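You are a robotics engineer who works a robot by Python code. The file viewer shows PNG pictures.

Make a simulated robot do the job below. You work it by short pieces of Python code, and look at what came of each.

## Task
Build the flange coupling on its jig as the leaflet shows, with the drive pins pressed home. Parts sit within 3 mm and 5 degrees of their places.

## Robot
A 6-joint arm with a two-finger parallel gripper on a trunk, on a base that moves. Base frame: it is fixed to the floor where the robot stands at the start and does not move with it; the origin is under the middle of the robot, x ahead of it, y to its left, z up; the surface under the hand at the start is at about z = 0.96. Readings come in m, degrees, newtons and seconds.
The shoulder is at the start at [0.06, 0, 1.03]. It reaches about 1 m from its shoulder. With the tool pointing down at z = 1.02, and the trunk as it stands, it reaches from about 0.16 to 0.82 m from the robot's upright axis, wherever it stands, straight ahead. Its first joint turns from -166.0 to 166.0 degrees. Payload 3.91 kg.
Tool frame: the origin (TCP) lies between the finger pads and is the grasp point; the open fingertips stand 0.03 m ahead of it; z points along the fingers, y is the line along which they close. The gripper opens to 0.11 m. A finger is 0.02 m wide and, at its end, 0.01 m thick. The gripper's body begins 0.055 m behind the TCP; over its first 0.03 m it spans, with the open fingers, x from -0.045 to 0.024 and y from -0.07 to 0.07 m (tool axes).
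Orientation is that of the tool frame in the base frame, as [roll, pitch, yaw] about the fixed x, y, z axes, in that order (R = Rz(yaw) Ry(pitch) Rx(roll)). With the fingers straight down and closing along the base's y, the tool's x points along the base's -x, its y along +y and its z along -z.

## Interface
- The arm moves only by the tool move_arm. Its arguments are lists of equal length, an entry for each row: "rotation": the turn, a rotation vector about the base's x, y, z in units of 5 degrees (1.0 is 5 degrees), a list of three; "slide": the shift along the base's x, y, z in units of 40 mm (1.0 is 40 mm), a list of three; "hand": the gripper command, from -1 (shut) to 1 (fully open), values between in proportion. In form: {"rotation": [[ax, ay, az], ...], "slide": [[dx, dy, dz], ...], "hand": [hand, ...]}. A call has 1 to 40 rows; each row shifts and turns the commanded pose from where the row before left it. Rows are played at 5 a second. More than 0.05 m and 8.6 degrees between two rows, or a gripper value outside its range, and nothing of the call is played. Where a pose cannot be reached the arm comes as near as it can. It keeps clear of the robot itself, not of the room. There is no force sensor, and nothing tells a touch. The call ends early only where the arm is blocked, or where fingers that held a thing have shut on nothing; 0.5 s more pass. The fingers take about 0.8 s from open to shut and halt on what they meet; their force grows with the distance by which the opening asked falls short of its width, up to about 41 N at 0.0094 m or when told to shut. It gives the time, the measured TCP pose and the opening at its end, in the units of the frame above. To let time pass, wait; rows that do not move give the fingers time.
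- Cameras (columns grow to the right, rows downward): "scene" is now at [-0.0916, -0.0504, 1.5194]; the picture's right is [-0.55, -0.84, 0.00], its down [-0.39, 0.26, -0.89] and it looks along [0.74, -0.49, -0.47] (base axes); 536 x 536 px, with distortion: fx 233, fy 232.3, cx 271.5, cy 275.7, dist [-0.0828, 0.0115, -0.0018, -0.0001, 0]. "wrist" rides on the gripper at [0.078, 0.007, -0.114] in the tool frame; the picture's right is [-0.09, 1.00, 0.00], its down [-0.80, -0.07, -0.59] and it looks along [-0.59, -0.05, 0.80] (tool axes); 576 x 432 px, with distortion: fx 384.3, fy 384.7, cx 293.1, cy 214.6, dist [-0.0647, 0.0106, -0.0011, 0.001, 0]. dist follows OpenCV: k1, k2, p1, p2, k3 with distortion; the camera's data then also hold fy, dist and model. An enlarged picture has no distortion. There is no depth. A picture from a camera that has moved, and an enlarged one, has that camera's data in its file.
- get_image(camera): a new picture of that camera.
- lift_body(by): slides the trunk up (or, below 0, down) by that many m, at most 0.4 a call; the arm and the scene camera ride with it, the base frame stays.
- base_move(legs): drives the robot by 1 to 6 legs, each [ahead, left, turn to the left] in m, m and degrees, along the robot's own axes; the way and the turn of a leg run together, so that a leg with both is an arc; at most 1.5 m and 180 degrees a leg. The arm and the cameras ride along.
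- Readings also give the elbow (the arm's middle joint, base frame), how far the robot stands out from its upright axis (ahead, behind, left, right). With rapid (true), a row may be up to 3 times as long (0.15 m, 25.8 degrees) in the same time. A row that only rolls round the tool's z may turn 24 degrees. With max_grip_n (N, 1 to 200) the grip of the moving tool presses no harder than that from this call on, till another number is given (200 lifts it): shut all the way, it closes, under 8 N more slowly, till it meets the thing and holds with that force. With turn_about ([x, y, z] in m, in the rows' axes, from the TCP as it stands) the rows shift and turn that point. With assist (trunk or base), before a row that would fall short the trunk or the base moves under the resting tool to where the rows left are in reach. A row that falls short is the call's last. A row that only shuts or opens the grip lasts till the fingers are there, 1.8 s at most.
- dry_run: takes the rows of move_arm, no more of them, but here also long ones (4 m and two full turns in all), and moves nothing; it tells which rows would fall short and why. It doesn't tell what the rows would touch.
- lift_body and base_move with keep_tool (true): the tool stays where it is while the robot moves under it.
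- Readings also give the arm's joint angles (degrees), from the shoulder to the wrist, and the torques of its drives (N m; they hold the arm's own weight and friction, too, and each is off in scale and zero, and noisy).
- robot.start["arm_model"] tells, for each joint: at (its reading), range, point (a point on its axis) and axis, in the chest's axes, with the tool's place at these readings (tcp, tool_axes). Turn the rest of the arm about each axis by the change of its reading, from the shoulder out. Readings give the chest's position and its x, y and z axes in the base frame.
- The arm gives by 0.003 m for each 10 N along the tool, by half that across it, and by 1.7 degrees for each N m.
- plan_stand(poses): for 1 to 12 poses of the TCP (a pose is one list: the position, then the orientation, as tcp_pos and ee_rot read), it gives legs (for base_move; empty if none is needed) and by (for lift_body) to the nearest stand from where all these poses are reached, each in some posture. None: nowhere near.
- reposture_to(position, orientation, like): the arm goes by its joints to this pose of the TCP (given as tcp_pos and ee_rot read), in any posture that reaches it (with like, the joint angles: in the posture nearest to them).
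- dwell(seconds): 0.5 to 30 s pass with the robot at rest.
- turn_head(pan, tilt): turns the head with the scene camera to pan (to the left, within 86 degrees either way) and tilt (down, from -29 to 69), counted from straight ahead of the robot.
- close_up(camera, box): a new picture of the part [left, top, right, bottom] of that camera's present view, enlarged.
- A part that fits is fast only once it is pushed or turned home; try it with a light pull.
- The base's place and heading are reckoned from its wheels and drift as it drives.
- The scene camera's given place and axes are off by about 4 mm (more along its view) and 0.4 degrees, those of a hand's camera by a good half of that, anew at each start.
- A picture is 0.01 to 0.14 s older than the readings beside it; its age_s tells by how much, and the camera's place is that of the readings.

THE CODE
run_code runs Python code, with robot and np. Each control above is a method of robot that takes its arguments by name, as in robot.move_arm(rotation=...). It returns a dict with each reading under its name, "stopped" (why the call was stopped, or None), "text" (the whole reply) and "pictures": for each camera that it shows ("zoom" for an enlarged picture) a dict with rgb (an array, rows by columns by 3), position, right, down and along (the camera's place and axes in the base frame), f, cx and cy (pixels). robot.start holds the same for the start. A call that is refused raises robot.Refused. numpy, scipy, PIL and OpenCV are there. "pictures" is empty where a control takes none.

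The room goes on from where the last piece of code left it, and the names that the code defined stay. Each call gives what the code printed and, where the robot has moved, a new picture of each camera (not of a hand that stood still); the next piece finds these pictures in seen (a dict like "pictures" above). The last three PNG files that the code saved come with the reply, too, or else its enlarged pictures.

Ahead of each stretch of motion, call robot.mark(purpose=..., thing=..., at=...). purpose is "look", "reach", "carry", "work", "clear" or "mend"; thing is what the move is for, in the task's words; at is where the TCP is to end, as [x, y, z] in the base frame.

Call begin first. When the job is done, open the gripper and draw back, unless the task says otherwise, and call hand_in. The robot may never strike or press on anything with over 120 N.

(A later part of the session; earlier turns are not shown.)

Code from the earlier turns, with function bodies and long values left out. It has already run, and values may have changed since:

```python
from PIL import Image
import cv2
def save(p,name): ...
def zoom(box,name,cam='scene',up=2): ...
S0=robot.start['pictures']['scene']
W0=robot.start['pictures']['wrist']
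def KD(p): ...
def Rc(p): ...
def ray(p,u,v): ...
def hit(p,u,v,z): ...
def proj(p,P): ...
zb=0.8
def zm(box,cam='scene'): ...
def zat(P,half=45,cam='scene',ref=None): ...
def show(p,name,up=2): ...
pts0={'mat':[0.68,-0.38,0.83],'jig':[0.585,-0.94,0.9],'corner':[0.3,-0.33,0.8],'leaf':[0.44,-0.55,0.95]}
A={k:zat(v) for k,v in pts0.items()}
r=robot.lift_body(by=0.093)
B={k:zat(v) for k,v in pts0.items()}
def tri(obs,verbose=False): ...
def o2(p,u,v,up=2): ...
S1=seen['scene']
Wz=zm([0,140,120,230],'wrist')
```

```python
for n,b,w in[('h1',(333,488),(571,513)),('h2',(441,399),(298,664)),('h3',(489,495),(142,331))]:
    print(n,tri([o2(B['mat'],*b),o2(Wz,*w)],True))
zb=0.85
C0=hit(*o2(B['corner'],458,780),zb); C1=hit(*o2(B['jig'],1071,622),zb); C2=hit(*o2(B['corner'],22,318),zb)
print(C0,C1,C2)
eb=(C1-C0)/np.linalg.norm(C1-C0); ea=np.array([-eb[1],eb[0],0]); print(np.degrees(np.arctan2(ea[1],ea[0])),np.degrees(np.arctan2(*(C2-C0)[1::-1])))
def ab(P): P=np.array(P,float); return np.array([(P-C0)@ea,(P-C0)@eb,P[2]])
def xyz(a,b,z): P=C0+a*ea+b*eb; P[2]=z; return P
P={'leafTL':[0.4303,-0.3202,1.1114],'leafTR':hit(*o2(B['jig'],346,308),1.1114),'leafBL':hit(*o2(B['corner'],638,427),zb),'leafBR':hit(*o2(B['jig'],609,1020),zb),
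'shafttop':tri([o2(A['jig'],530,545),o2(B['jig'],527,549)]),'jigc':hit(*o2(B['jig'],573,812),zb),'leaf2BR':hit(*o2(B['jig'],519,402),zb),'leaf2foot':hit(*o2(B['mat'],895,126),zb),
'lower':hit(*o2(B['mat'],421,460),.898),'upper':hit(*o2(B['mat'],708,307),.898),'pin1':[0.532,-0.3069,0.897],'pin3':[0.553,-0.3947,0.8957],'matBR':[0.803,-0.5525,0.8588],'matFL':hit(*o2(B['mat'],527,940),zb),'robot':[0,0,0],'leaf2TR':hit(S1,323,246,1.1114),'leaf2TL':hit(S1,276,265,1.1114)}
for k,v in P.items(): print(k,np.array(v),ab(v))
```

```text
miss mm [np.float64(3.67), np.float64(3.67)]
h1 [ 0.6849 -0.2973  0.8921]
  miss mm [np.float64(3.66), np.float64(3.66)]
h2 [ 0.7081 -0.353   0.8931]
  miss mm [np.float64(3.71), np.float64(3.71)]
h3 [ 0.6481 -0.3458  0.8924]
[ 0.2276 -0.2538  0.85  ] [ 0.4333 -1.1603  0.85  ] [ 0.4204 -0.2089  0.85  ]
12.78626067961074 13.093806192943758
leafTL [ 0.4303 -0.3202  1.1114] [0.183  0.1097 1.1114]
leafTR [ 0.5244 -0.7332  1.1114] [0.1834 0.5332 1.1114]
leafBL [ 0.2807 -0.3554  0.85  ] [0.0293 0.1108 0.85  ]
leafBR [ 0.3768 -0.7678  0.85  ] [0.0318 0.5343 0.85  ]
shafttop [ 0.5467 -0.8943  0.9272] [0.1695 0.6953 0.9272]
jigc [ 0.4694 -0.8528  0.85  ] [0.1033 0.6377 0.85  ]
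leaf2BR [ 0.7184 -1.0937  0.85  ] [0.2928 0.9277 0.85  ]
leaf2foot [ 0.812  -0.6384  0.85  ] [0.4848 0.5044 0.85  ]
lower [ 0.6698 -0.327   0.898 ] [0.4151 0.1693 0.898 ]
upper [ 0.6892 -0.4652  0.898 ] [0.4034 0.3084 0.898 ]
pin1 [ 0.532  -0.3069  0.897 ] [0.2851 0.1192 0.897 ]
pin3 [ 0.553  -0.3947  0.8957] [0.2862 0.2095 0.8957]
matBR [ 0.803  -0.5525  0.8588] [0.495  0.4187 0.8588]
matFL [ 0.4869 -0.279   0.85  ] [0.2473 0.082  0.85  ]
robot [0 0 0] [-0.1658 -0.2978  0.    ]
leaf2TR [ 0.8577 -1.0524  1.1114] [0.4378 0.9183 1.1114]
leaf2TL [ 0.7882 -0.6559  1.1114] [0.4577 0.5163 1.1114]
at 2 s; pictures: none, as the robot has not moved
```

```python
robot.mark(purpose='look',thing='floor in front of the bench',at=[0.506,0.049,1.22])
r=robot.turn_head(pan=-86,tilt=58)
p=robot.get_image(camera='scene')['pictures']['scene']; im=p['rgb'].copy()
for a,b in[(-.34,-.25),(-.32,.3)]:
    c=xyz(a,b,0)
    for t in np.linspace(0,6.28,60):
        u,v=proj(p,c+.28*np.array([np.cos(t),np.sin(t),0]))[0]; cv2.circle(im,(int(u),int(v)),1,(255,255,0),-1)
show(im,'a.png')
from scipy.spatial.transform import Rotation as Rot
from scipy.optimize import least_squares
AM=robot.start['arm_model']
def fk(q):
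    R=np.eye(3);t=np.zeros(3);pts=[];Ts=[]
    for i in range(7):
        p0=np.array(AM['point'][i]);ax=np.array(AM['axis'][i]);pts.append(R@p0+t)
        if np.linalg.norm(ax)>0:
            Ri=Rot.from_rotvec(ax/np.linalg.norm(ax)*np.radians(q[i]-AM['at'][i])).as_matrix()
            t=t+R@(p0-Ri@p0);R=R@Ri
        Ts.append((R,t))
    return R@np.array(AM['tcp'])+t,R@np.array(AM['tool_axes']).T,np.array(pts),Ts
def Rdown(phi):
    c,s=np.cos(np.radians(phi)),np.sin(np.radians(phi)); return np.array([[c,s,0],[s,-c,0],[0,0,-1.]])
def ik(P,R,chest,head):
    Rz=Rot.from_euler('z',head,degrees=True).as_matrix();Pl=Rz.T@(P-chest);Rl=Rz.T@R
    def f(q):
        p,Rr,_,_=fk(q);return np.r_[(p-Pl)*10,Rot.from_matrix(Rr@Rl.T).as_rotvec(),q[2]]
    s=least_squares(f,np.array(AM['at'],float));_,_,pts,_=fk(s.x)
    return s.x,s.cost,pts@Rz.T+chest
print(np.array(AM['point']))
edge=np.array([xyz(.186,b,1.11) for b in np.linspace(.11,.535,60)])
for bs in(.15,.25,.3,.35,.42):
    ch=xyz(-.315,bs,1.123);out=[]
    for n,T in[('low',(.42,.17,.9)),('p1',(.29,.12,.9)),('p3',(.29,.21,.9)),('b3',(.29,.38,.89)),('jig',(.17,.695,.92))]:
        q,c,pts=ik(xyz(*T),Rdown(-77),ch,13)
        R,t=fk(q)[3][3]; Rz=Rot.from_euler('z',13,degrees=True).as_matrix();ax=Rz@R@np.array(AM['axis'][4])
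        e=pts[4]+ax*((pts[5]-pts[4])@ax);seg=np.linspace(pts[4],e,40)
        out.append((n,round(c,4),round(np.linalg.norm(seg[:,None]-edge[None],axis=2).min(),3)))
    print(bs,[(a,float(b),float(c)) for a,b,c in out])
```

```text
[[ 0.0594 -0.0002 -0.1798]
 [ 0.0592 -0.0002  0.0002]
 [ 0.1016  0.0108  0.1215]
 [ 0.1549  0.0248  0.4216]
 [ 0.2552  0.051   0.3506]
 [ 0.5041  0.0487  0.3041]
 [ 0.5042  0.0487  0.2341]]
0.15 [('low', 0.0, 0.108), ('p1', 0.0, 0.079), ('p3', 0.0, 0.071), ('b3', 0.0, 0.073), ('jig', 0.0, 0.081)]
0.25 [('low', 0.0, 0.103), ('p1', 0.0, 0.066), ('p3', 0.0, 0.064), ('b3', 0.0, 0.07), ('jig', 0.0, 0.094)]
0.3 [('low', 0.0, 0.098), ('p1', 0.0, 0.059), ('p3', 0.0, 0.059), ('b3', 0.0, 0.067), ('jig', 0.0, 0.098)]
0.35 [('low', 0.0, 0.091), ('p1', 0.0, 0.053), ('p3', 0.0, 0.055), ('b3', 0.0, 0.064), ('jig', 0.0, 0.1)]
0.42 [('low', 0.0, 0.079), ('p1', 0.0, 0.044), ('p3', 0.0, 0.049), ('b3', 0.0, 0.058), ('jig', 0.0, 0.1)]
at 3 s; pictures: scene, wrist, a.png
```

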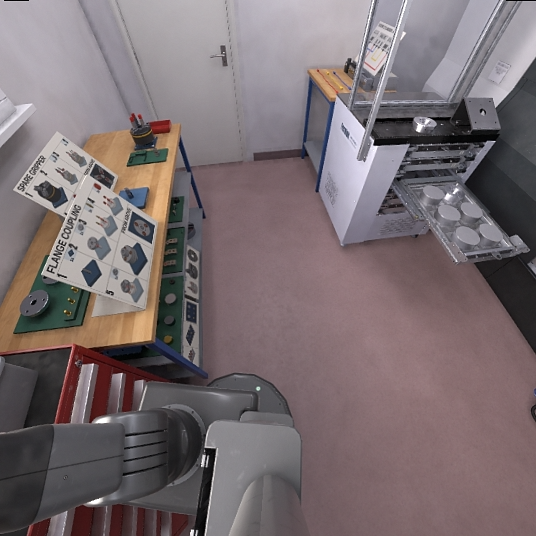

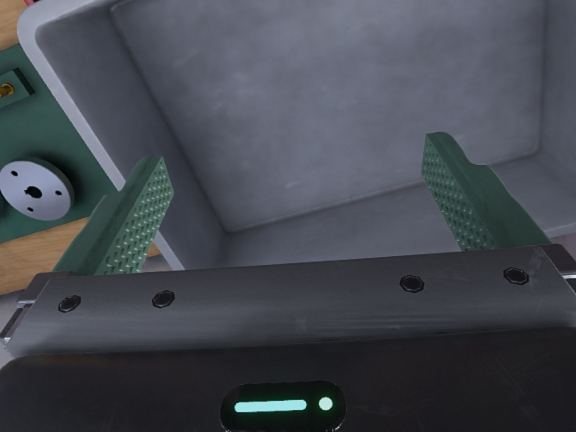

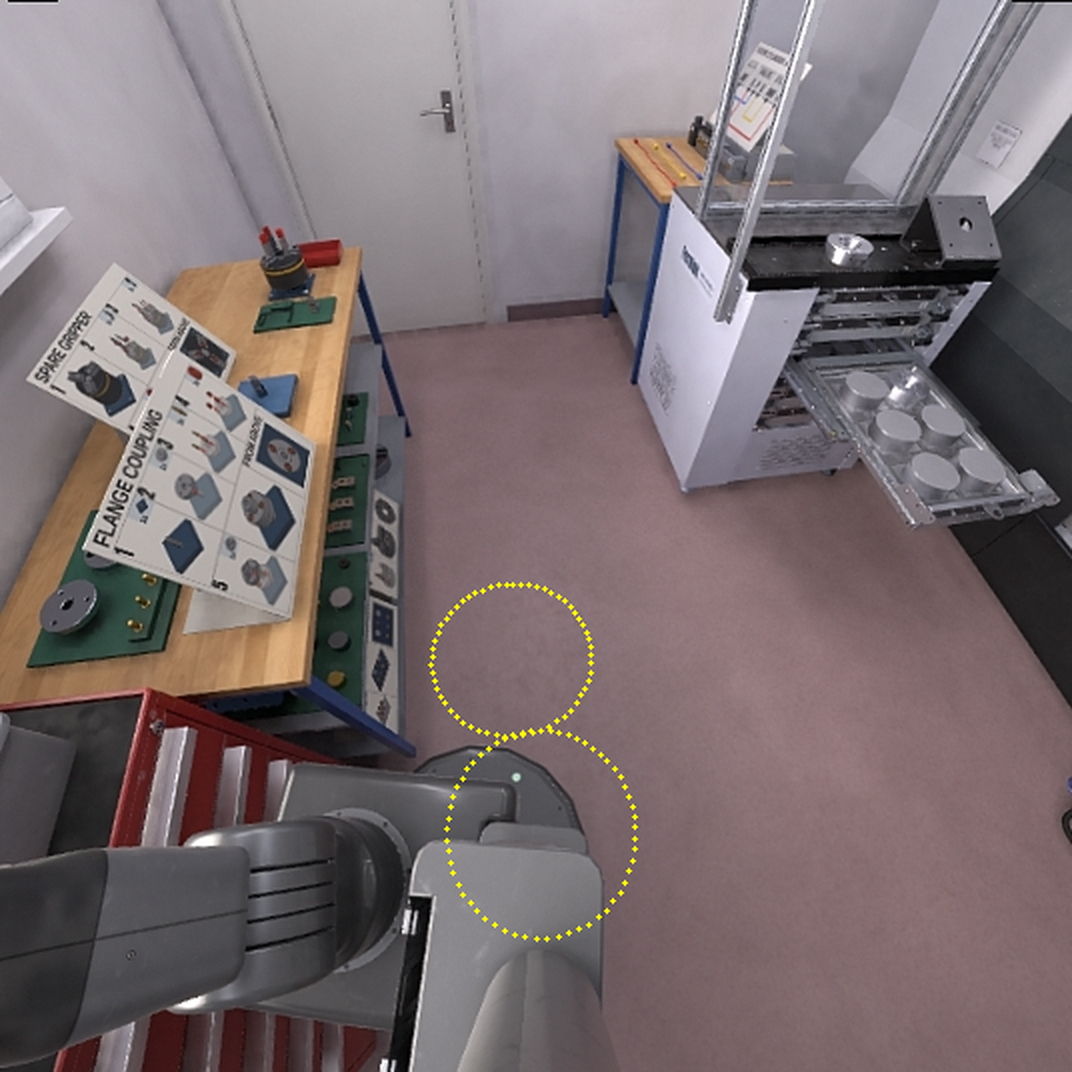

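```python
p1=xyz(-.328,-.19,0); p2=xyz(-.308,.20,0)
l1=Rot.from_euler('z',-6.5,degrees=True).apply(p1); l2=Rot.from_euler('z',-13,degrees=True).apply(p2-p1)
print(l1,l2)
robot.mark(purpose='reach',thing='lower flange',at=xyz(.2,.15,1.22).tolist())
r=robot.base_move(legs=[[float(l1[0]),float(l1[1]),13.0],[float(l2[0]),float(l2[1]),0.0]]); print(r['text'])
r=robot.turn_head(pan=-36,tilt=42); print(r['text']); last=r
```

```text
[-0.1494 -0.1249  0.    ] [ 0.0185 -0.3901  0.    ]
time: 7.0
tcp_pos: [0.4506, -0.3628, 1.2201]
ee_rot: [-180.0, -0.1, -167.1]
grip_width: 0.11
joint angles: [-14.7, 19.9, 0.0, 81.1, 0.0, 79.1, 14.7]
joint torques: [-0.13, -16.98, 0.27, -9.78, -1.05, 0.1, 0.02]
elbow: [0.1132, -0.4657, 1.5437]
trunk travel left (down, up): [-0.537, 0.003]
robot x, y, heading: [-0.0324, -0.5261, 12.6]
stands out: [0.551, 0.28, 0.28, 0.28]
chest position: [-0.0313, -0.5242, 1.122]
chest axes: [[0.9746, 0.2238, -0.0007], [-0.2238, 0.9746, -0.0007], [0.0005, 0.0008, 1.0]]
head pan, tilt: [-86.0, 57.9]
time: 8.6
tcp_pos: [0.4492, -0.3635, 1.2219]
ee_rot: [-180.0, -0.1, -167.1]
grip_width: 0.11
joint angles: [-14.7, 19.9, 0.0, 81.1, 0.0, 79.1, 14.7]
joint torques: [-0.37, -16.75, -0.19, -8.81, -1.0, 0.09, -0.05]
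elbow: [0.1132, -0.4657, 1.5437]
trunk travel left (down, up): [-0.537, 0.003]
robot x, y, heading: [-0.0324, -0.5261, 12.6]
stands out: [0.551, 0.28, 0.28, 0.28]
chest position: [-0.0299, -0.5242, 1.1221]
chest axes: [[0.9746, 0.2238, -0.0008], [-0.2238, 0.9746, -0.0002], [0.0007, 0.0004, 1.0]]
head pan, tilt: [-35.9, 42.0]
at 9 s; pictures: scene, wrist
```

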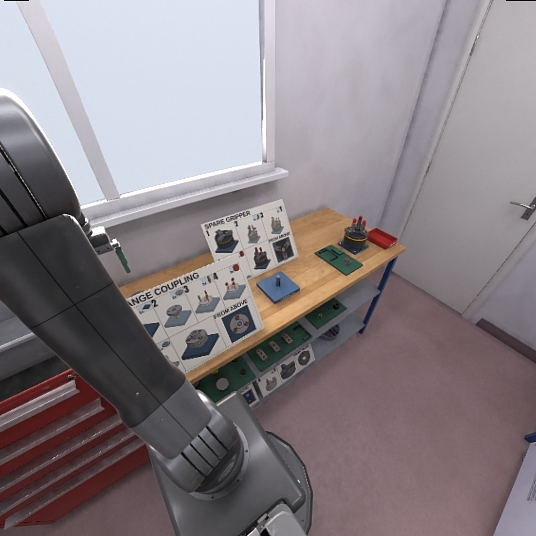

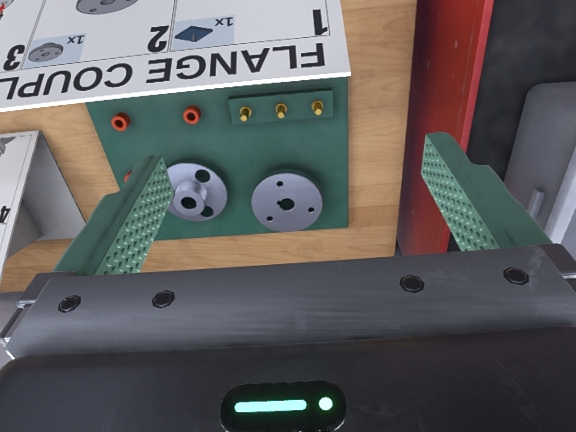

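```python
V={}
def snap(name):
    r=robot.get_image(camera='wrist'); V[name]={'w':r['pictures']['wrist'],'s':robot.get_image(camera='scene')['pictures']['scene'],'r':last}
    return V[name]
v=snap('v0')
print(robot.get_image(camera='wrist')['text'])
print({k:x for k,x in v['w'].items() if k!='rgb'}); print({k:x for k,x in v['s'].items() if k!='rgb'})
v['low']=zm([239,165,335,237],'wrist'); v['pins']=zm([226,70,338,154],'wrist'); v['bush']=zm([104,80,208,158],'wrist'); v['up']=zm([145,156,241,228],'wrist')
v['fL']=zm([100,140,220,230],'wrist');v['fR']=zm([390,120,510,210],'wrist')
v['jig']=zm([234,240,323,329])
show(v['low'],'a.png');show(v['pins'],'b.png');show(v['jig']['rgb'][130:400,130:400],'c.png',4)
```

```text
taken
{'position': array([ 0.3725, -0.3747,  1.3366]), 'right': array([-0.1376,  0.9905,  0.0008]), 'down': array([0.798 , 0.1104, 0.5924]), 'along': array([ 0.5867,  0.0822, -0.8056]), 'f': 384.3, 'cx': 293.1, 'cy': 214.6, 'fy': 384.7, 'dist': array([-0.0647,  0.0106, -0.0011,  0.001 ,  0.    ]), 'model': 'radial', 'age_s': 0.041}
{'position': array([-0.1186, -0.5953,  1.5898]), 'right': array([-0.3905, -0.9206,  0.0006]), 'down': array([-0.617 ,  0.2612, -0.7424]), 'along': array([ 0.6833, -0.2903, -0.67  ]), 'f': 233.0, 'cx': 271.5, 'cy': 275.7, 'fy': 232.3, 'dist': array([-0.0828,  0.0115, -0.0018, -0.0001,  0.    ]), 'model': 'radial', 'age_s': 0.031}
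at 9 s; pictures: a.png, b.png, c.png
```

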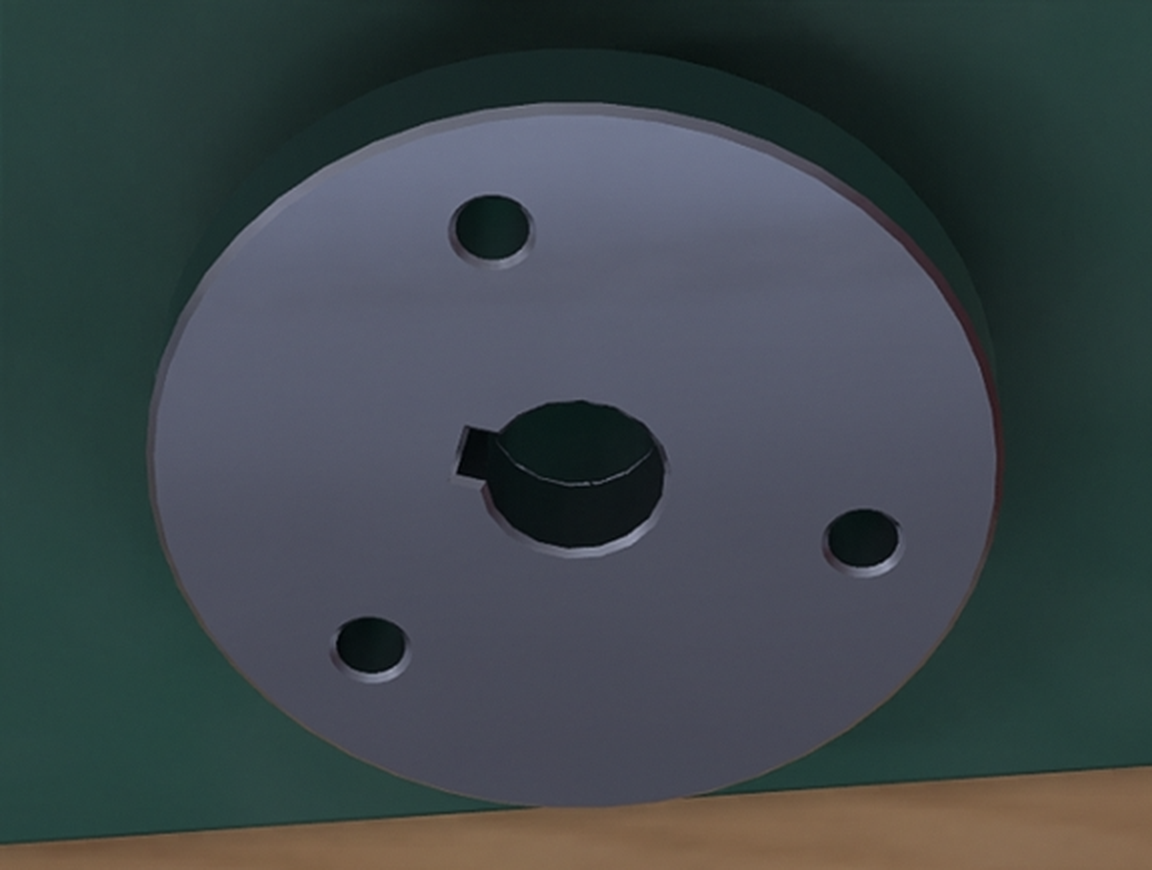

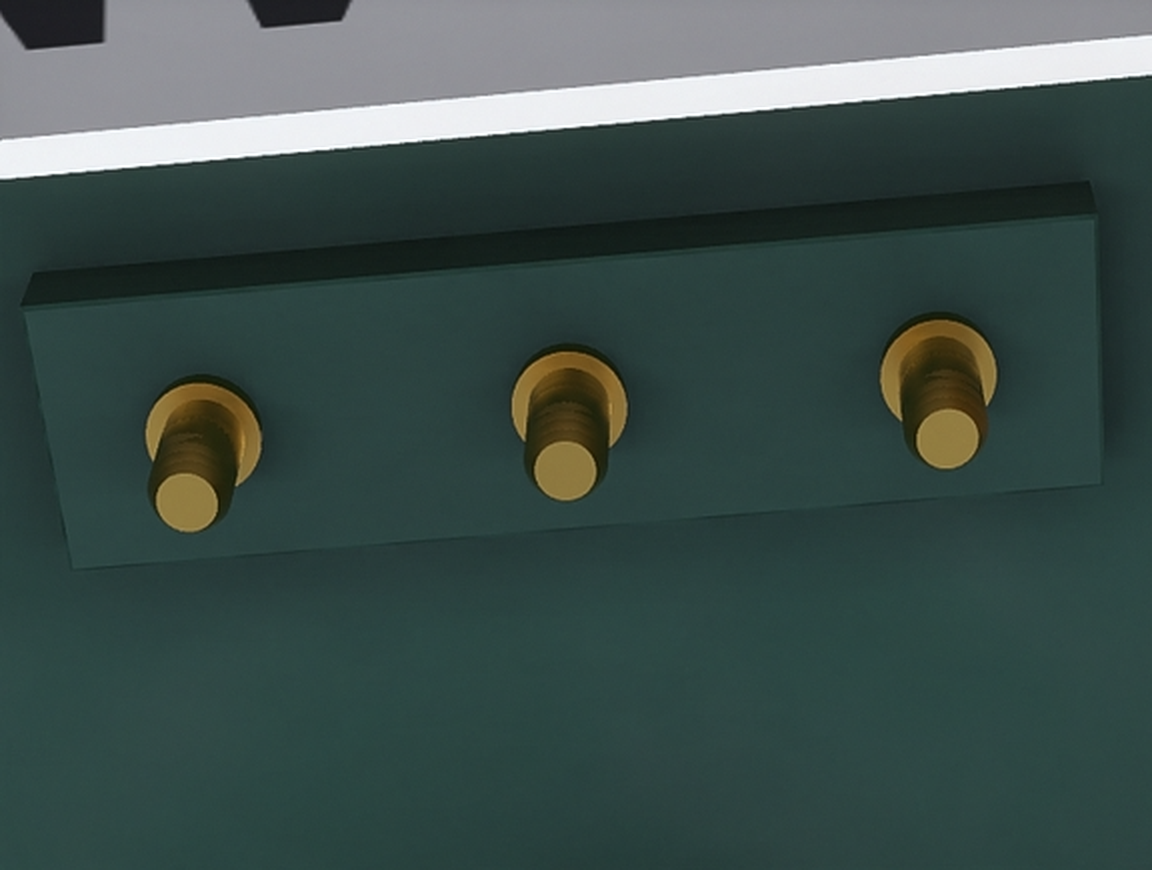

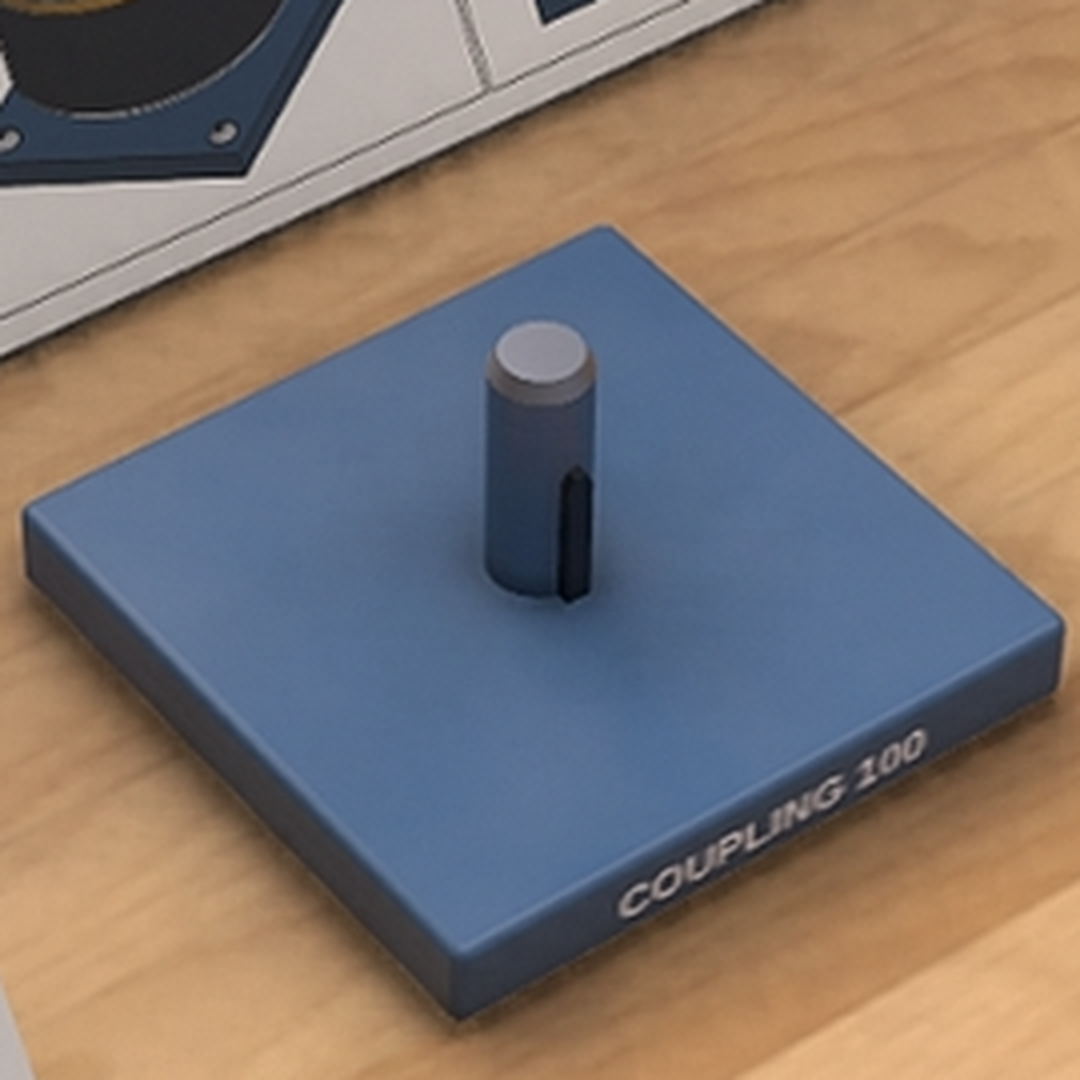

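```python
from scipy.ndimage import map_coordinates,gaussian_filter
def circ(c,r,t):
    t=np.radians(np.asarray(t,float));return np.array(c)+r*np.stack([np.cos(t),np.sin(t),0*t],-1)
def rays(p,uv):
    K,D=KD(p);x=cv2.undistortPointsIter(np.array(uv,float).reshape(-1,1,2),K,D,None,None,(3,100,1e-9))[:,0]
    return np.c_[x,np.ones(len(x))]@Rc(p).T
def hits(p,uv,z):
    d=rays(p,uv);o=np.array(p['position']);return o+d*((z-o[2])/d[:,2])[:,None]
def U(pts,up=2,off=(0,0)): return (np.array(pts,float)+.5)/up-.5+np.array(off)
def fitc(X):
    f=lambda q:np.hypot(X[:,0]-q[0],X[:,1]-q[1])-q[2]
    m=X.mean(0);s=least_squares(f,[m[0],m[1],np.linalg.norm(X-m,axis=1).mean()],loss='soft_l1',f_scale=1e-4,x_scale=1e-3);return s.x,np.std(f(s.x))
v=V['v0']
rim=U([(147,450),(178,322),(575,101),(1003,450),(585,807),(297,172),(900,232),(212,634),(950,620)])
for z in(.885,.89,.895):
    print(z,fitc(hits(v['low'],rim,z)))
    H=hits(v['low'],U([(863,542),(371,649),(492,232)]),z);c=H.mean(0);print(c,np.linalg.norm(H-c,axis=1),np.degrees(np.arctan2((H-c)[:,1],(H-c)[:,0])))
    Pn=hits(v['pins'],U([(947,438),(565,470),(187,502)]),z);print(Pn,np.linalg.norm(np.diff(Pn,axis=0),axis=1))
Jc=hits(v['jig'],U([(24,508),(608,224),(1066,620),(459,955)],4,(130,130)),.863);print(Jc,Jc.mean(0),[ (round(np.degrees(np.arctan2(d[1],d[0])),1),round(np.linalg.norm(d),4)) for d in np.roll(Jc,-1,0)-Jc])
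print('leaf top',ab(hit(v['w'],351,76,1.108)),ab(hit(v['w'],0,112,1.108)))
print('bush',[ab(hit(v['w'],u,w,.87)) for u,w in[(192,115),(120,123),(128,180)]])
show(v['fL'],'a.png');show(v['fR'],'b.png');show(v['bush'],'c.png')
```

```text
0.885 (array([ 0.684 , -0.3401,  0.0509]), np.float64(0.0004324924804161166))
[ 0.685  -0.3399  0.885 ] [0.0358 0.0359 0.0358] [  82.937   -37.0485 -157.1076]
[[ 0.5428 -0.3198  0.885 ]
 [ 0.5531 -0.3646  0.885 ]
 [ 0.5633 -0.4094  0.885 ]] [0.0459 0.0459]
0.89 (array([ 0.6806, -0.3405,  0.0503]), np.float64(0.0004277545151781209))
[ 0.6816 -0.3403  0.89  ] [0.0354 0.0355 0.0354] [  82.937   -37.0485 -157.1076]
[[ 0.541  -0.3204  0.89  ]
 [ 0.5511 -0.3647  0.89  ]
 [ 0.5612 -0.409   0.89  ]] [0.0454 0.0454]
0.895 (array([ 0.6771, -0.3409,  0.0497]), np.float64(0.0004230158327960221))
[ 0.6781 -0.3407  0.895 ] [0.035  0.0351 0.035 ] [  82.937   -37.0485 -157.1076]
[[ 0.5391 -0.3211  0.895 ]
 [ 0.5491 -0.3648  0.895 ]
 [ 0.5591 -0.4086  0.895 ]] [0.0449 0.0449]
[[ 0.605  -0.829   0.863 ]
 [ 0.6364 -0.9648  0.863 ]
 [ 0.5018 -0.996   0.863 ]
 [ 0.4701 -0.8597  0.863 ]] [ 0.5533 -0.9124  0.863 ] [(np.float64(-77.0), np.float64(0.1394)), (np.float64(-166.9), np.float64(0.1382)), (np.float64(103.1), np.float64(0.1399)), (np.float64(12.9), np.float64(0.1383))]
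leaf top [0.1844 0.1217 1.108 ] [0.1852 0.3441 1.108 ]
bush [array([0.2886, 0.2939, 0.87  ]), array([0.2901, 0.3908, 0.87  ]), array([0.3752, 0.4091, 0.87  ])]
at 9 s; pictures: a.png, b.png, c.png
```

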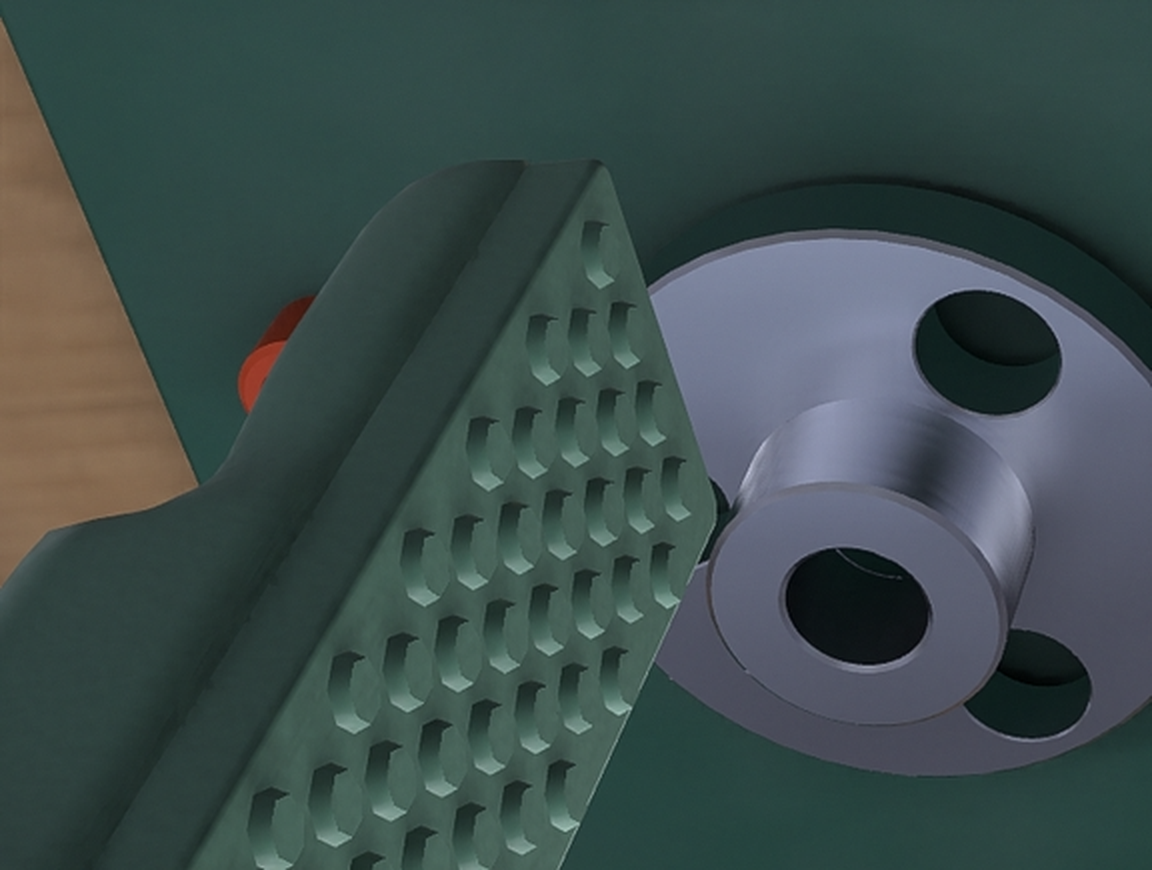

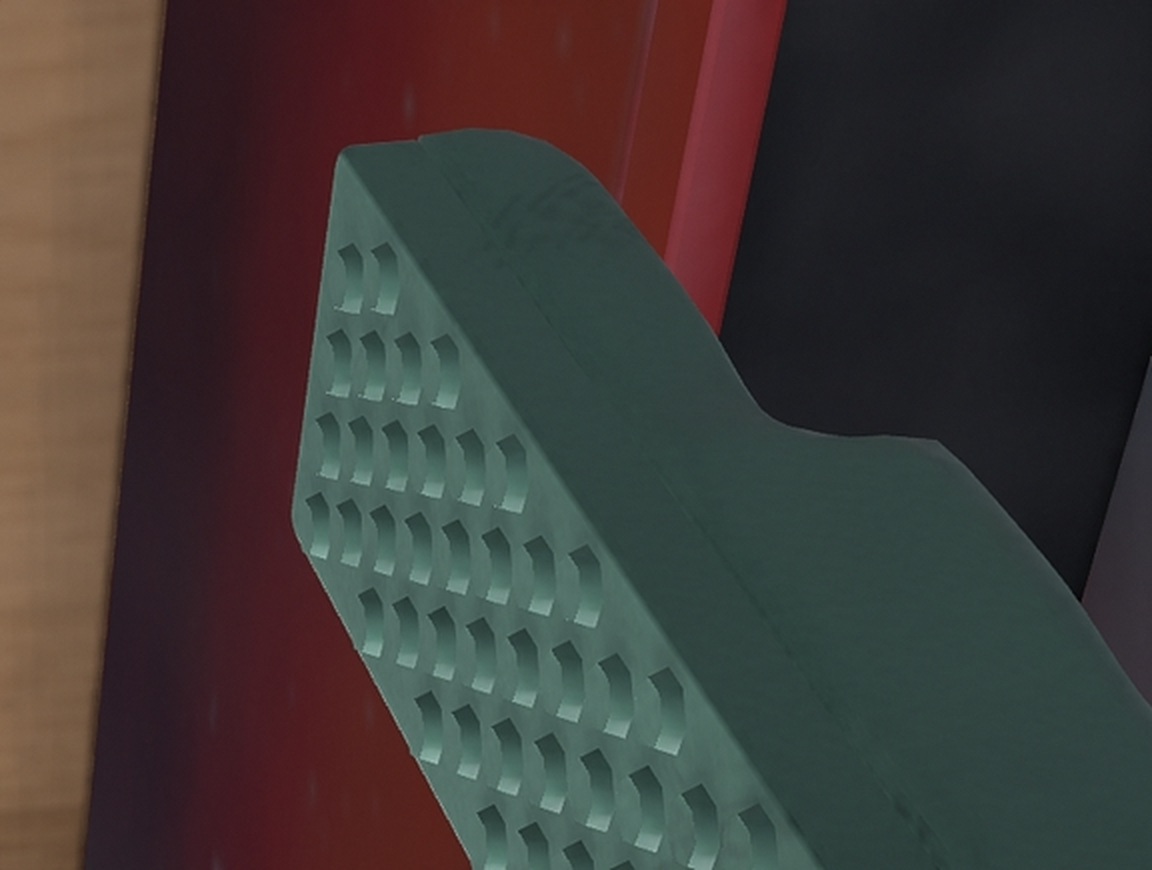

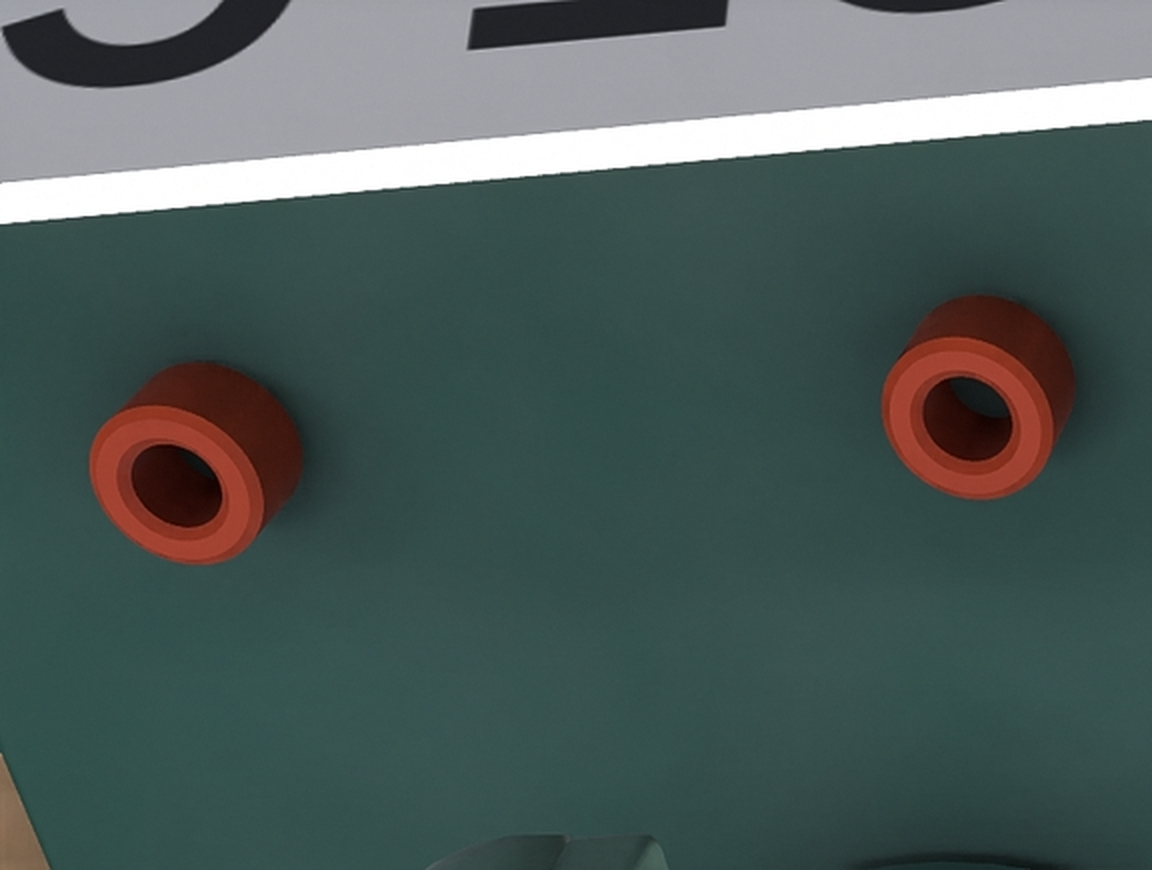

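```python
def pose(r): return np.array(r['tcp_pos']),Rot.from_euler('xyz',r['ee_rot'],degrees=True).as_matrix()
for rr,w in[(robot.start,W0),(last,v['w'])]:
    p,R=pose(rr);print(R.T@(w['position']-p));print(R.T@Rc(w))
p,R=pose(robot.start);tc0=R.T@(W0['position']-p);Rc0=R.T@Rc(W0)
def setcam(p,t,R):
    q=dict(p);q['position']=np.array(t);q['right'],q['down'],q['along']=R.T;return q
fl=setcam(v['fL'],tc0,Rc0);fr=setcam(v['fR'],tc0,Rc0)
def hity(p,uv,y):
    d=rays(p,uv);o=np.array(p['position']);return o+d*((y-o[1])/d[:,1])[:,None]
FL=U([(604,155),(721,520),(189,864),(560,864)]);FR=U([(338,146),(290,528),(818,864),(470,864)])
print(hity(fl,FL,-.055));print(hity(fr,FR,.055))
print(hits(fl,FL[:2],.03));print(hits(fr,FR[:2],.03))
show(zm([70,205,160,295]),'a.png')
```

```text
[ 0.077   0.0073 -0.115 ]
[[-0.0866 -0.8008 -0.5926]
 [ 0.9962 -0.0702 -0.0507]
 [-0.001  -0.5948  0.8039]]
[ 0.0775  0.0062 -0.1146]
[[-0.087  -0.8015 -0.5916]
 [ 0.9962 -0.0706 -0.0509]
 [-0.001  -0.5938  0.8046]]
[[ 0.0057 -0.055   0.0312]
 [-0.0141 -0.055   0.0311]
 [ 0.0057 -0.055  -0.02  ]
 [-0.0137 -0.055   0.0039]]
[[ 0.0076  0.055   0.0278]
 [-0.0114  0.055   0.0276]
 [ 0.0078  0.055  -0.0254]
 [-0.0113  0.055   0.0009]]
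[[ 0.0063 -0.0545  0.03  ]
 [-0.0134 -0.0545  0.03  ]]
[[ 0.0065  0.0557  0.03  ]
 [-0.0129  0.0558  0.03  ]]
at 9 s; pictures: a.png
```

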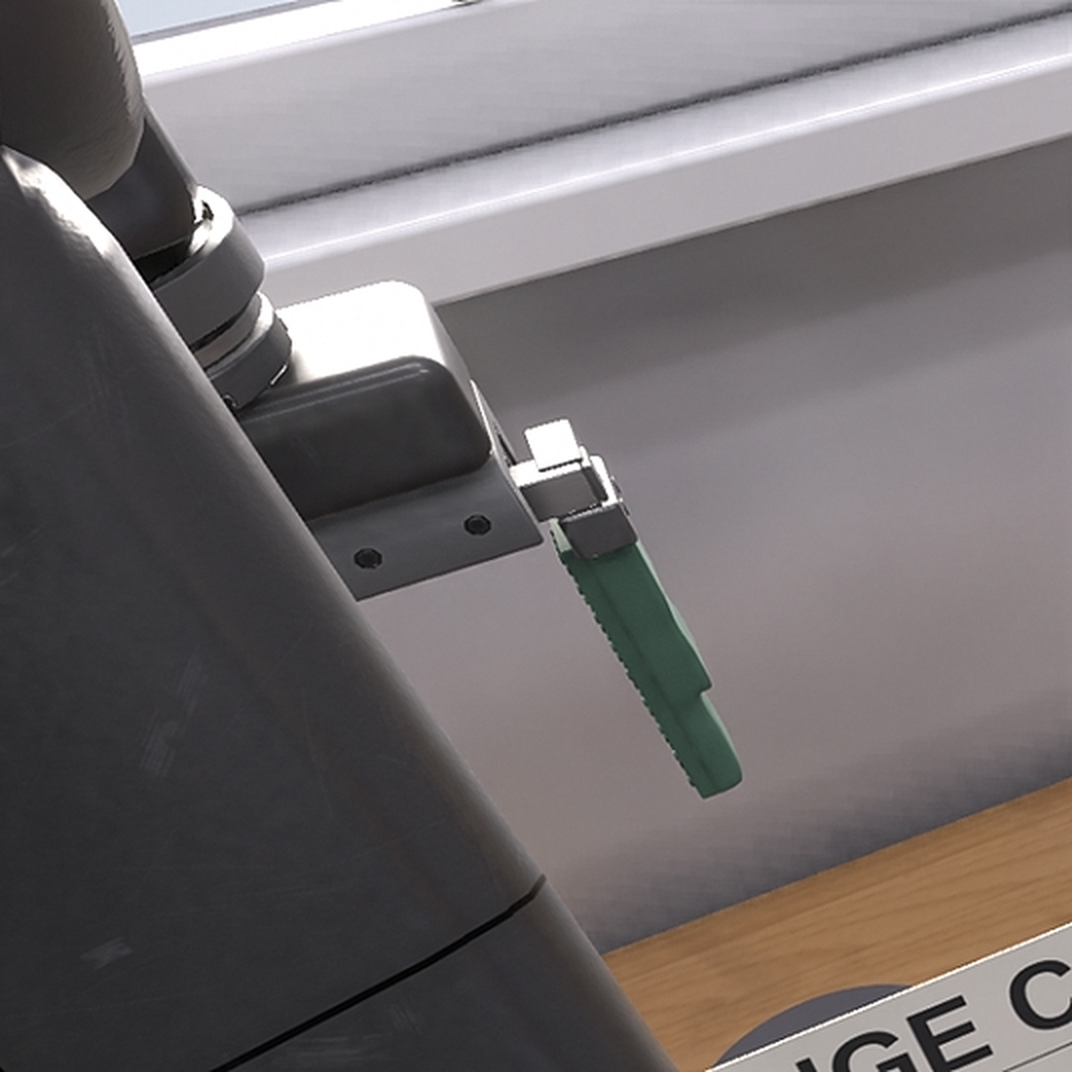

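```python
print('sill',ab(tri([(S0,322,211),(S1,320,225),(v['s'],289,172)],True)))
print('leaf2 TL',ab(tri([(S1,276,265),(v['s'],201,225)],True)),'TR',ab(tri([(S1,323,246),(v['s'],281,199)],True)))
from scipy.interpolate import BSpline
cmd={'p':np.array([0.4499,-0.3632,1.2212]),'phi':-167.1,'h':1.0}
LOG=[]
def hand(w): return float(np.clip(w/0.055-1,-1,1))
def plan(way,phi=None,h=None,step=0.04,n=None,rad=0.06,turn=(0,1),hspan=(0,.6),tilt=None):
    pts=[cmd['p']]+[np.array(w,float) for w in way];path=[pts[0]]
    for i in range(1,len(pts)-1):
        a,b,c=pts[i-1:i+2];la,lc=np.linalg.norm(a-b),np.linalg.norm(c-b)
        s=b+(a-b)/la*min(rad,la/2);e=b+(c-b)/lc*min(rad,lc/2)
        path+=[(1-t)**2*s+2*t*(1-t)*b+t*t*e for t in np.linspace(0,1,15)]
    path=np.array(path+[pts[-1]]);L=np.r_[0,np.cumsum(np.linalg.norm(np.diff(path,axis=0),axis=1)+1e-12)]
    phi=cmd['phi'] if phi is None else phi;h=cmd['h'] if h is None else h;dphi=phi-cmd['phi']
    for N in ([n] if n else range(2,41)):
        t=(np.arange(N)+.5)/N;vv=np.minimum(1,np.minimum(t,1-t)/.2);s=np.r_[0,np.cumsum(vv)/vv.sum()]
        Pp=np.stack([np.interp(s*L[-1],L,path[:,k]) for k in range(3)],1)
        ph=dphi*np.clip((s-turn[0])/(turn[1]-turn[0]),0,1)
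        if np.linalg.norm(np.diff(Pp,axis=0),axis=1).max()<=step and np.abs(np.diff(ph)).max()<=8.0:break
    hs=cmd['h']+(h-cmd['h'])*np.clip((s[1:]-hspan[0])/(hspan[1]-hspan[0]),0,1)
    rot=np.c_[np.zeros((N,2)),np.diff(ph)/5]
    if tilt is not None: rot[:,:2]+=np.array(tilt)/5/N
    return dict(rotation=rot.tolist(),slide=(np.diff(Pp,axis=0)/.04).tolist(),hand=np.clip(hs,-1,1).tolist()),Pp,cmd['phi']+ph,h
def report(r):
    print('t',r['time'],'tcp',r['tcp_pos'],'d mm',np.round((np.array(r['tcp_pos'])-cmd['p'])*1e3,1),r['ee_rot'],'w',r['grip_width'],'stop',r['stopped']);print('   q',r['joint angles'],'tq',r['joint torques'],'trunk',r['trunk travel left (down, up)'][1])
def go(way,grip=None,**k):
    global last
    rows,Pp,ph,h=plan(way,**k)
    if grip: rows['max_grip_n']=grip
    r=robot.move_arm(**rows);cmd.update(p=Pp[-1].copy(),phi=float(ph[-1]),h=h);last=r
    LOG.append((dict(cmd),{k:x for k,x in r.items() if k!='pictures'}));report(r)
    if r['stopped']: print(r['text'])
    return r
def grip(h,n=None): return go([cmd['p']],h=h,n=1,grip=n)
V['v0']['cmd']=dict(cmd)
def snap(name):
    V[name]={'w':robot.get_image(camera='wrist')['pictures']['wrist'],'s':robot.get_image(camera='scene')['pictures']['scene'],'r':last,'cmd':dict(cmd)};return V[name]
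low=np.array([0.6752,-0.3415,0.895])
rows,Pp,ph,h=plan([[low[0],low[1],1.2],[low[0],low[1],0.975]],phi=-97.1,rad=.12,turn=(0,.8));print(len(Pp));print(robot.dry_run(**rows)['text'])
```

```text
miss mm [np.float64(3.33), np.float64(2.97), np.float64(3.28)]
sill [0.5696 1.0787 1.1854]
  miss mm [np.float64(4.77), np.float64(4.77)]
  miss mm [np.float64(2.52), np.float64(2.52)]
leaf2 TL [0.4602 0.5206 1.104 ] TR [0.4489 0.9359 1.1065]
15
every row is in reach
at 9 s; pictures: scene, wrist
```

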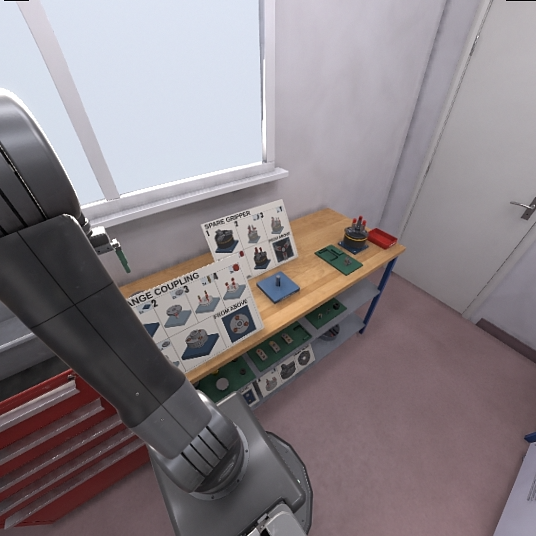

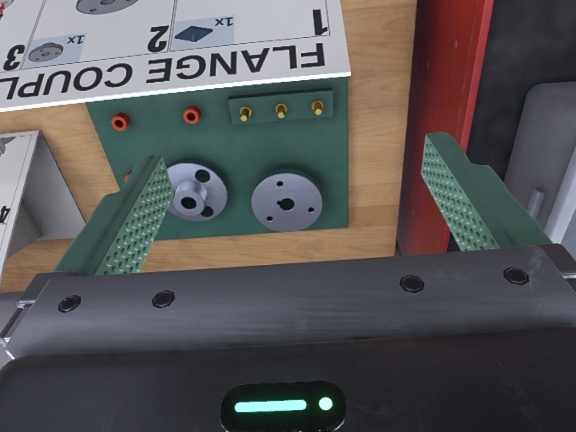

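```python
robot.mark(purpose='reach',thing='lower flange',at=[0.675,-0.3415,0.905])
go([[low[0],low[1],1.2],[low[0],low[1],0.975]],phi=-97.1,rad=.12,turn=(0,.8))
v=snap('v1');print(last['elbow'],last['chest position'])
v['low']=zat(low,130,'wrist');show(v['low'],'a.png')
show(zm([0,130,220,350]),'b.png')
```

```text
t 12.2 tcp [0.6761, -0.3414, 0.9754] d mm [0.9 0.1 0.4] [-179.9, -0.3, -97.3] w 0.11 stop None
   q [-7.3, 61.5, 0.0, 52.0, -0.3, 66.4, -62.3] tq [-0.37, -31.64, -0.12, -8.22, -1.03, 0.02, 0.08] trunk 0.003
[0.361, -0.3884, 1.3708] [-0.0299, -0.5239, 1.1225]
at 12 s; pictures: scene, wrist, a.png, b.png
```

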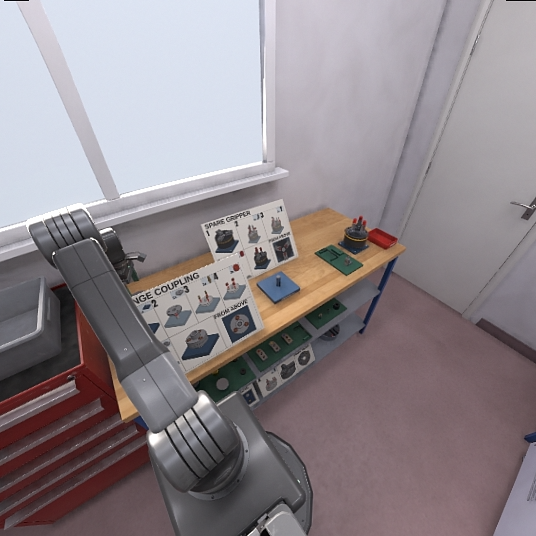

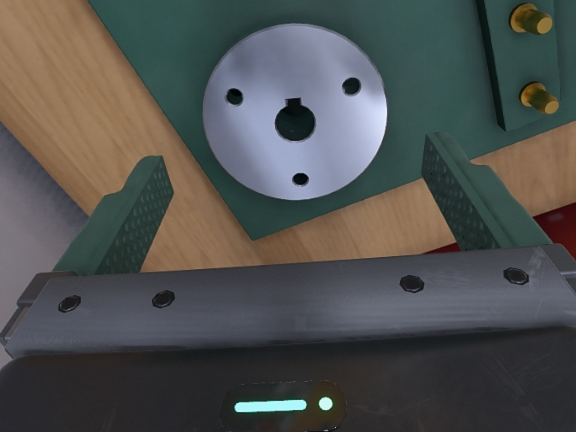

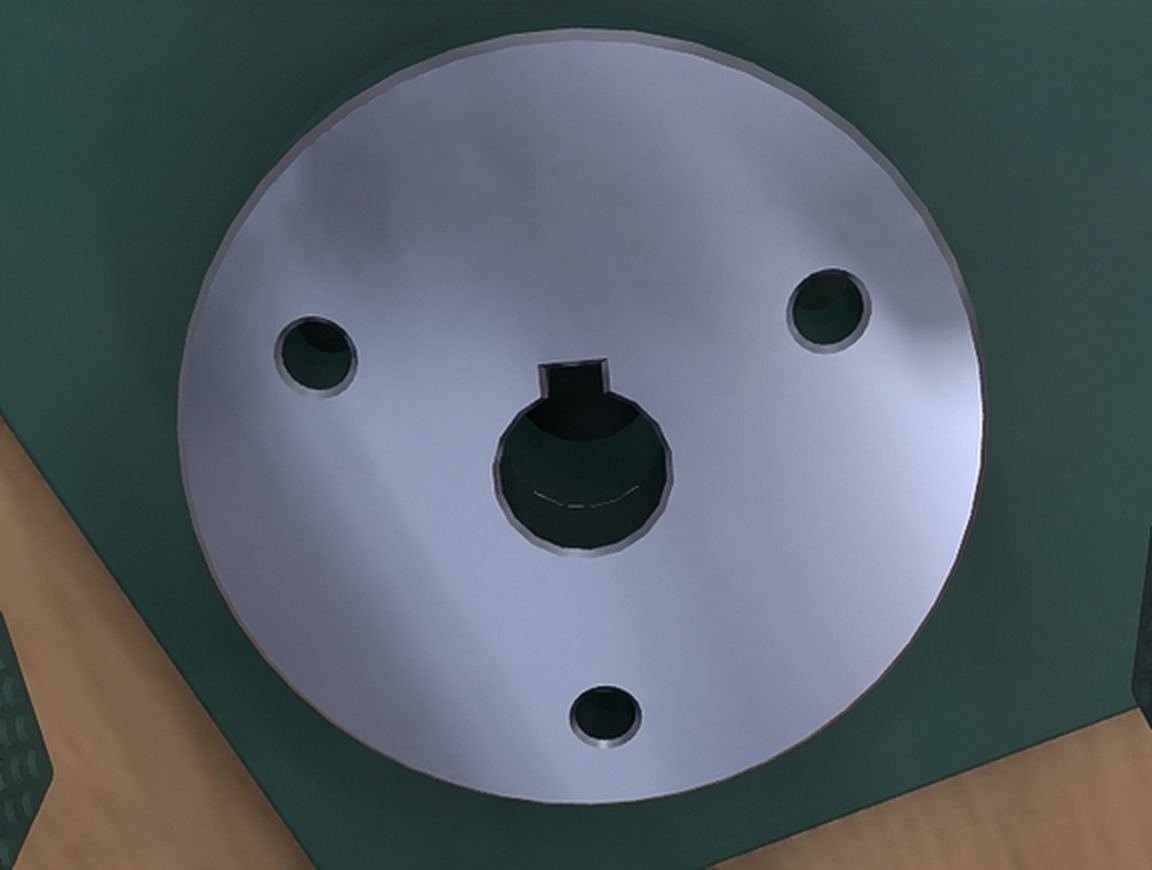

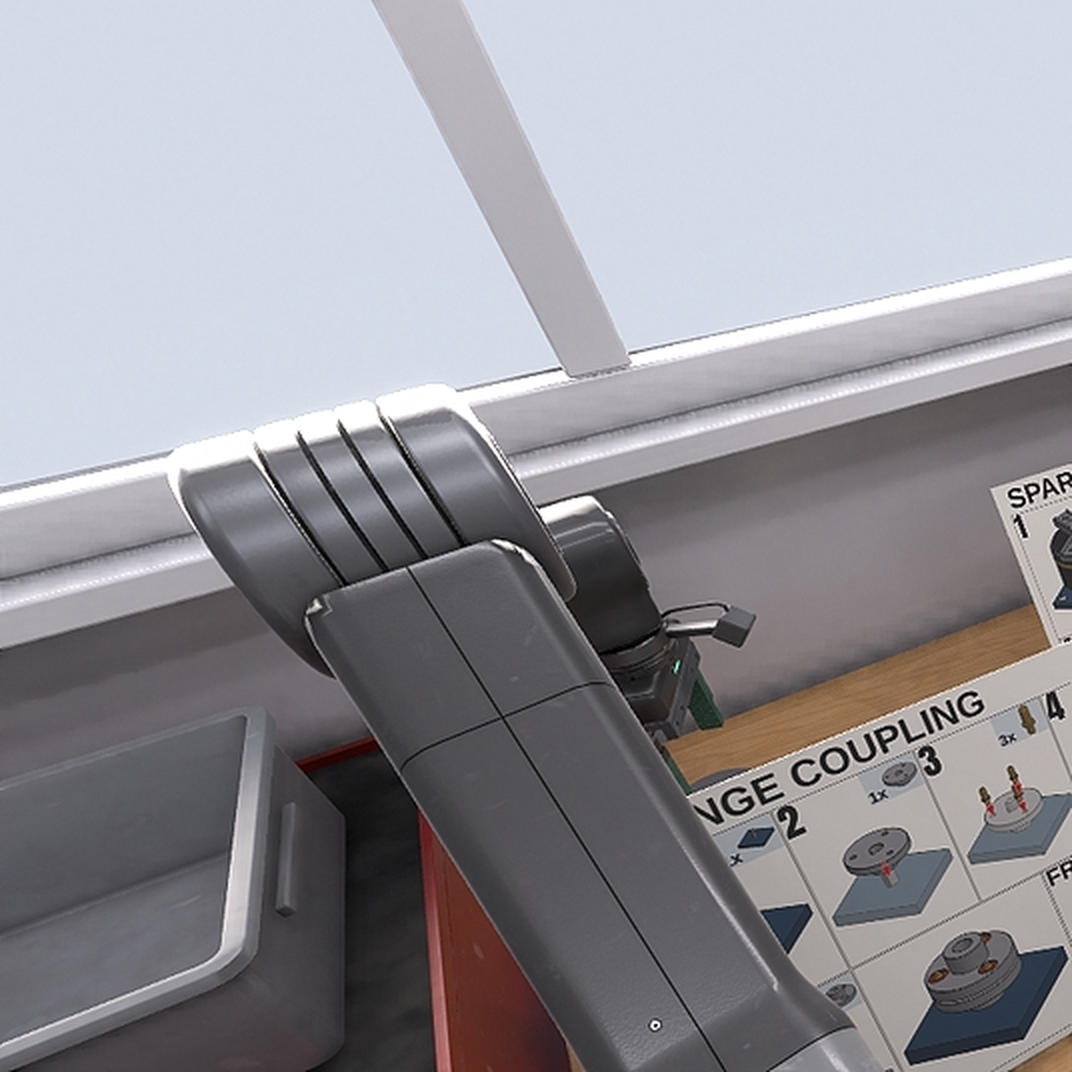

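```python
v['pins']=zm([416,0,576,120],'wrist');show(v['pins'],'a.png')
def nrm(p,uv):
    K,D=KD(p);return cv2.undistortPointsIter(np.array(uv,float).reshape(-1,1,2),K,D,None,None,(3,100,1e-9))[:,0]
OBS=[]
def add(vn,key,names,pts,up=2):
    for n,x in zip(names,nrm(V[vn][key],U(pts,up))): OBS.append((vn,n,x))
add('v0','low',['h1','h2','h3'],[(863,542),(371,649),(492,232)])
add('v0','pins',['p1','p2','p3'],[(947,438),(565,470),(187,502)])
add('v1','low',['h1','h2','h3'],[(605.5,717),(315.5,357.5),(828.5,310.5)])
FN=np.r_[nrm(V['v0']['fL'],FL),nrm(V['v0']['fR'],FR)]
p,R=pose(last);print(R.T@(v['w']['position']-p));print(R.T@Rc(v['w']))
```

```text
[ 0.0794  0.008  -0.1149]
[[-0.0878 -0.8001 -0.5935]
 [ 0.9961 -0.0694 -0.0537]
 [ 0.0018 -0.5959  0.8031]]
at 12 s; pictures: a.png
```

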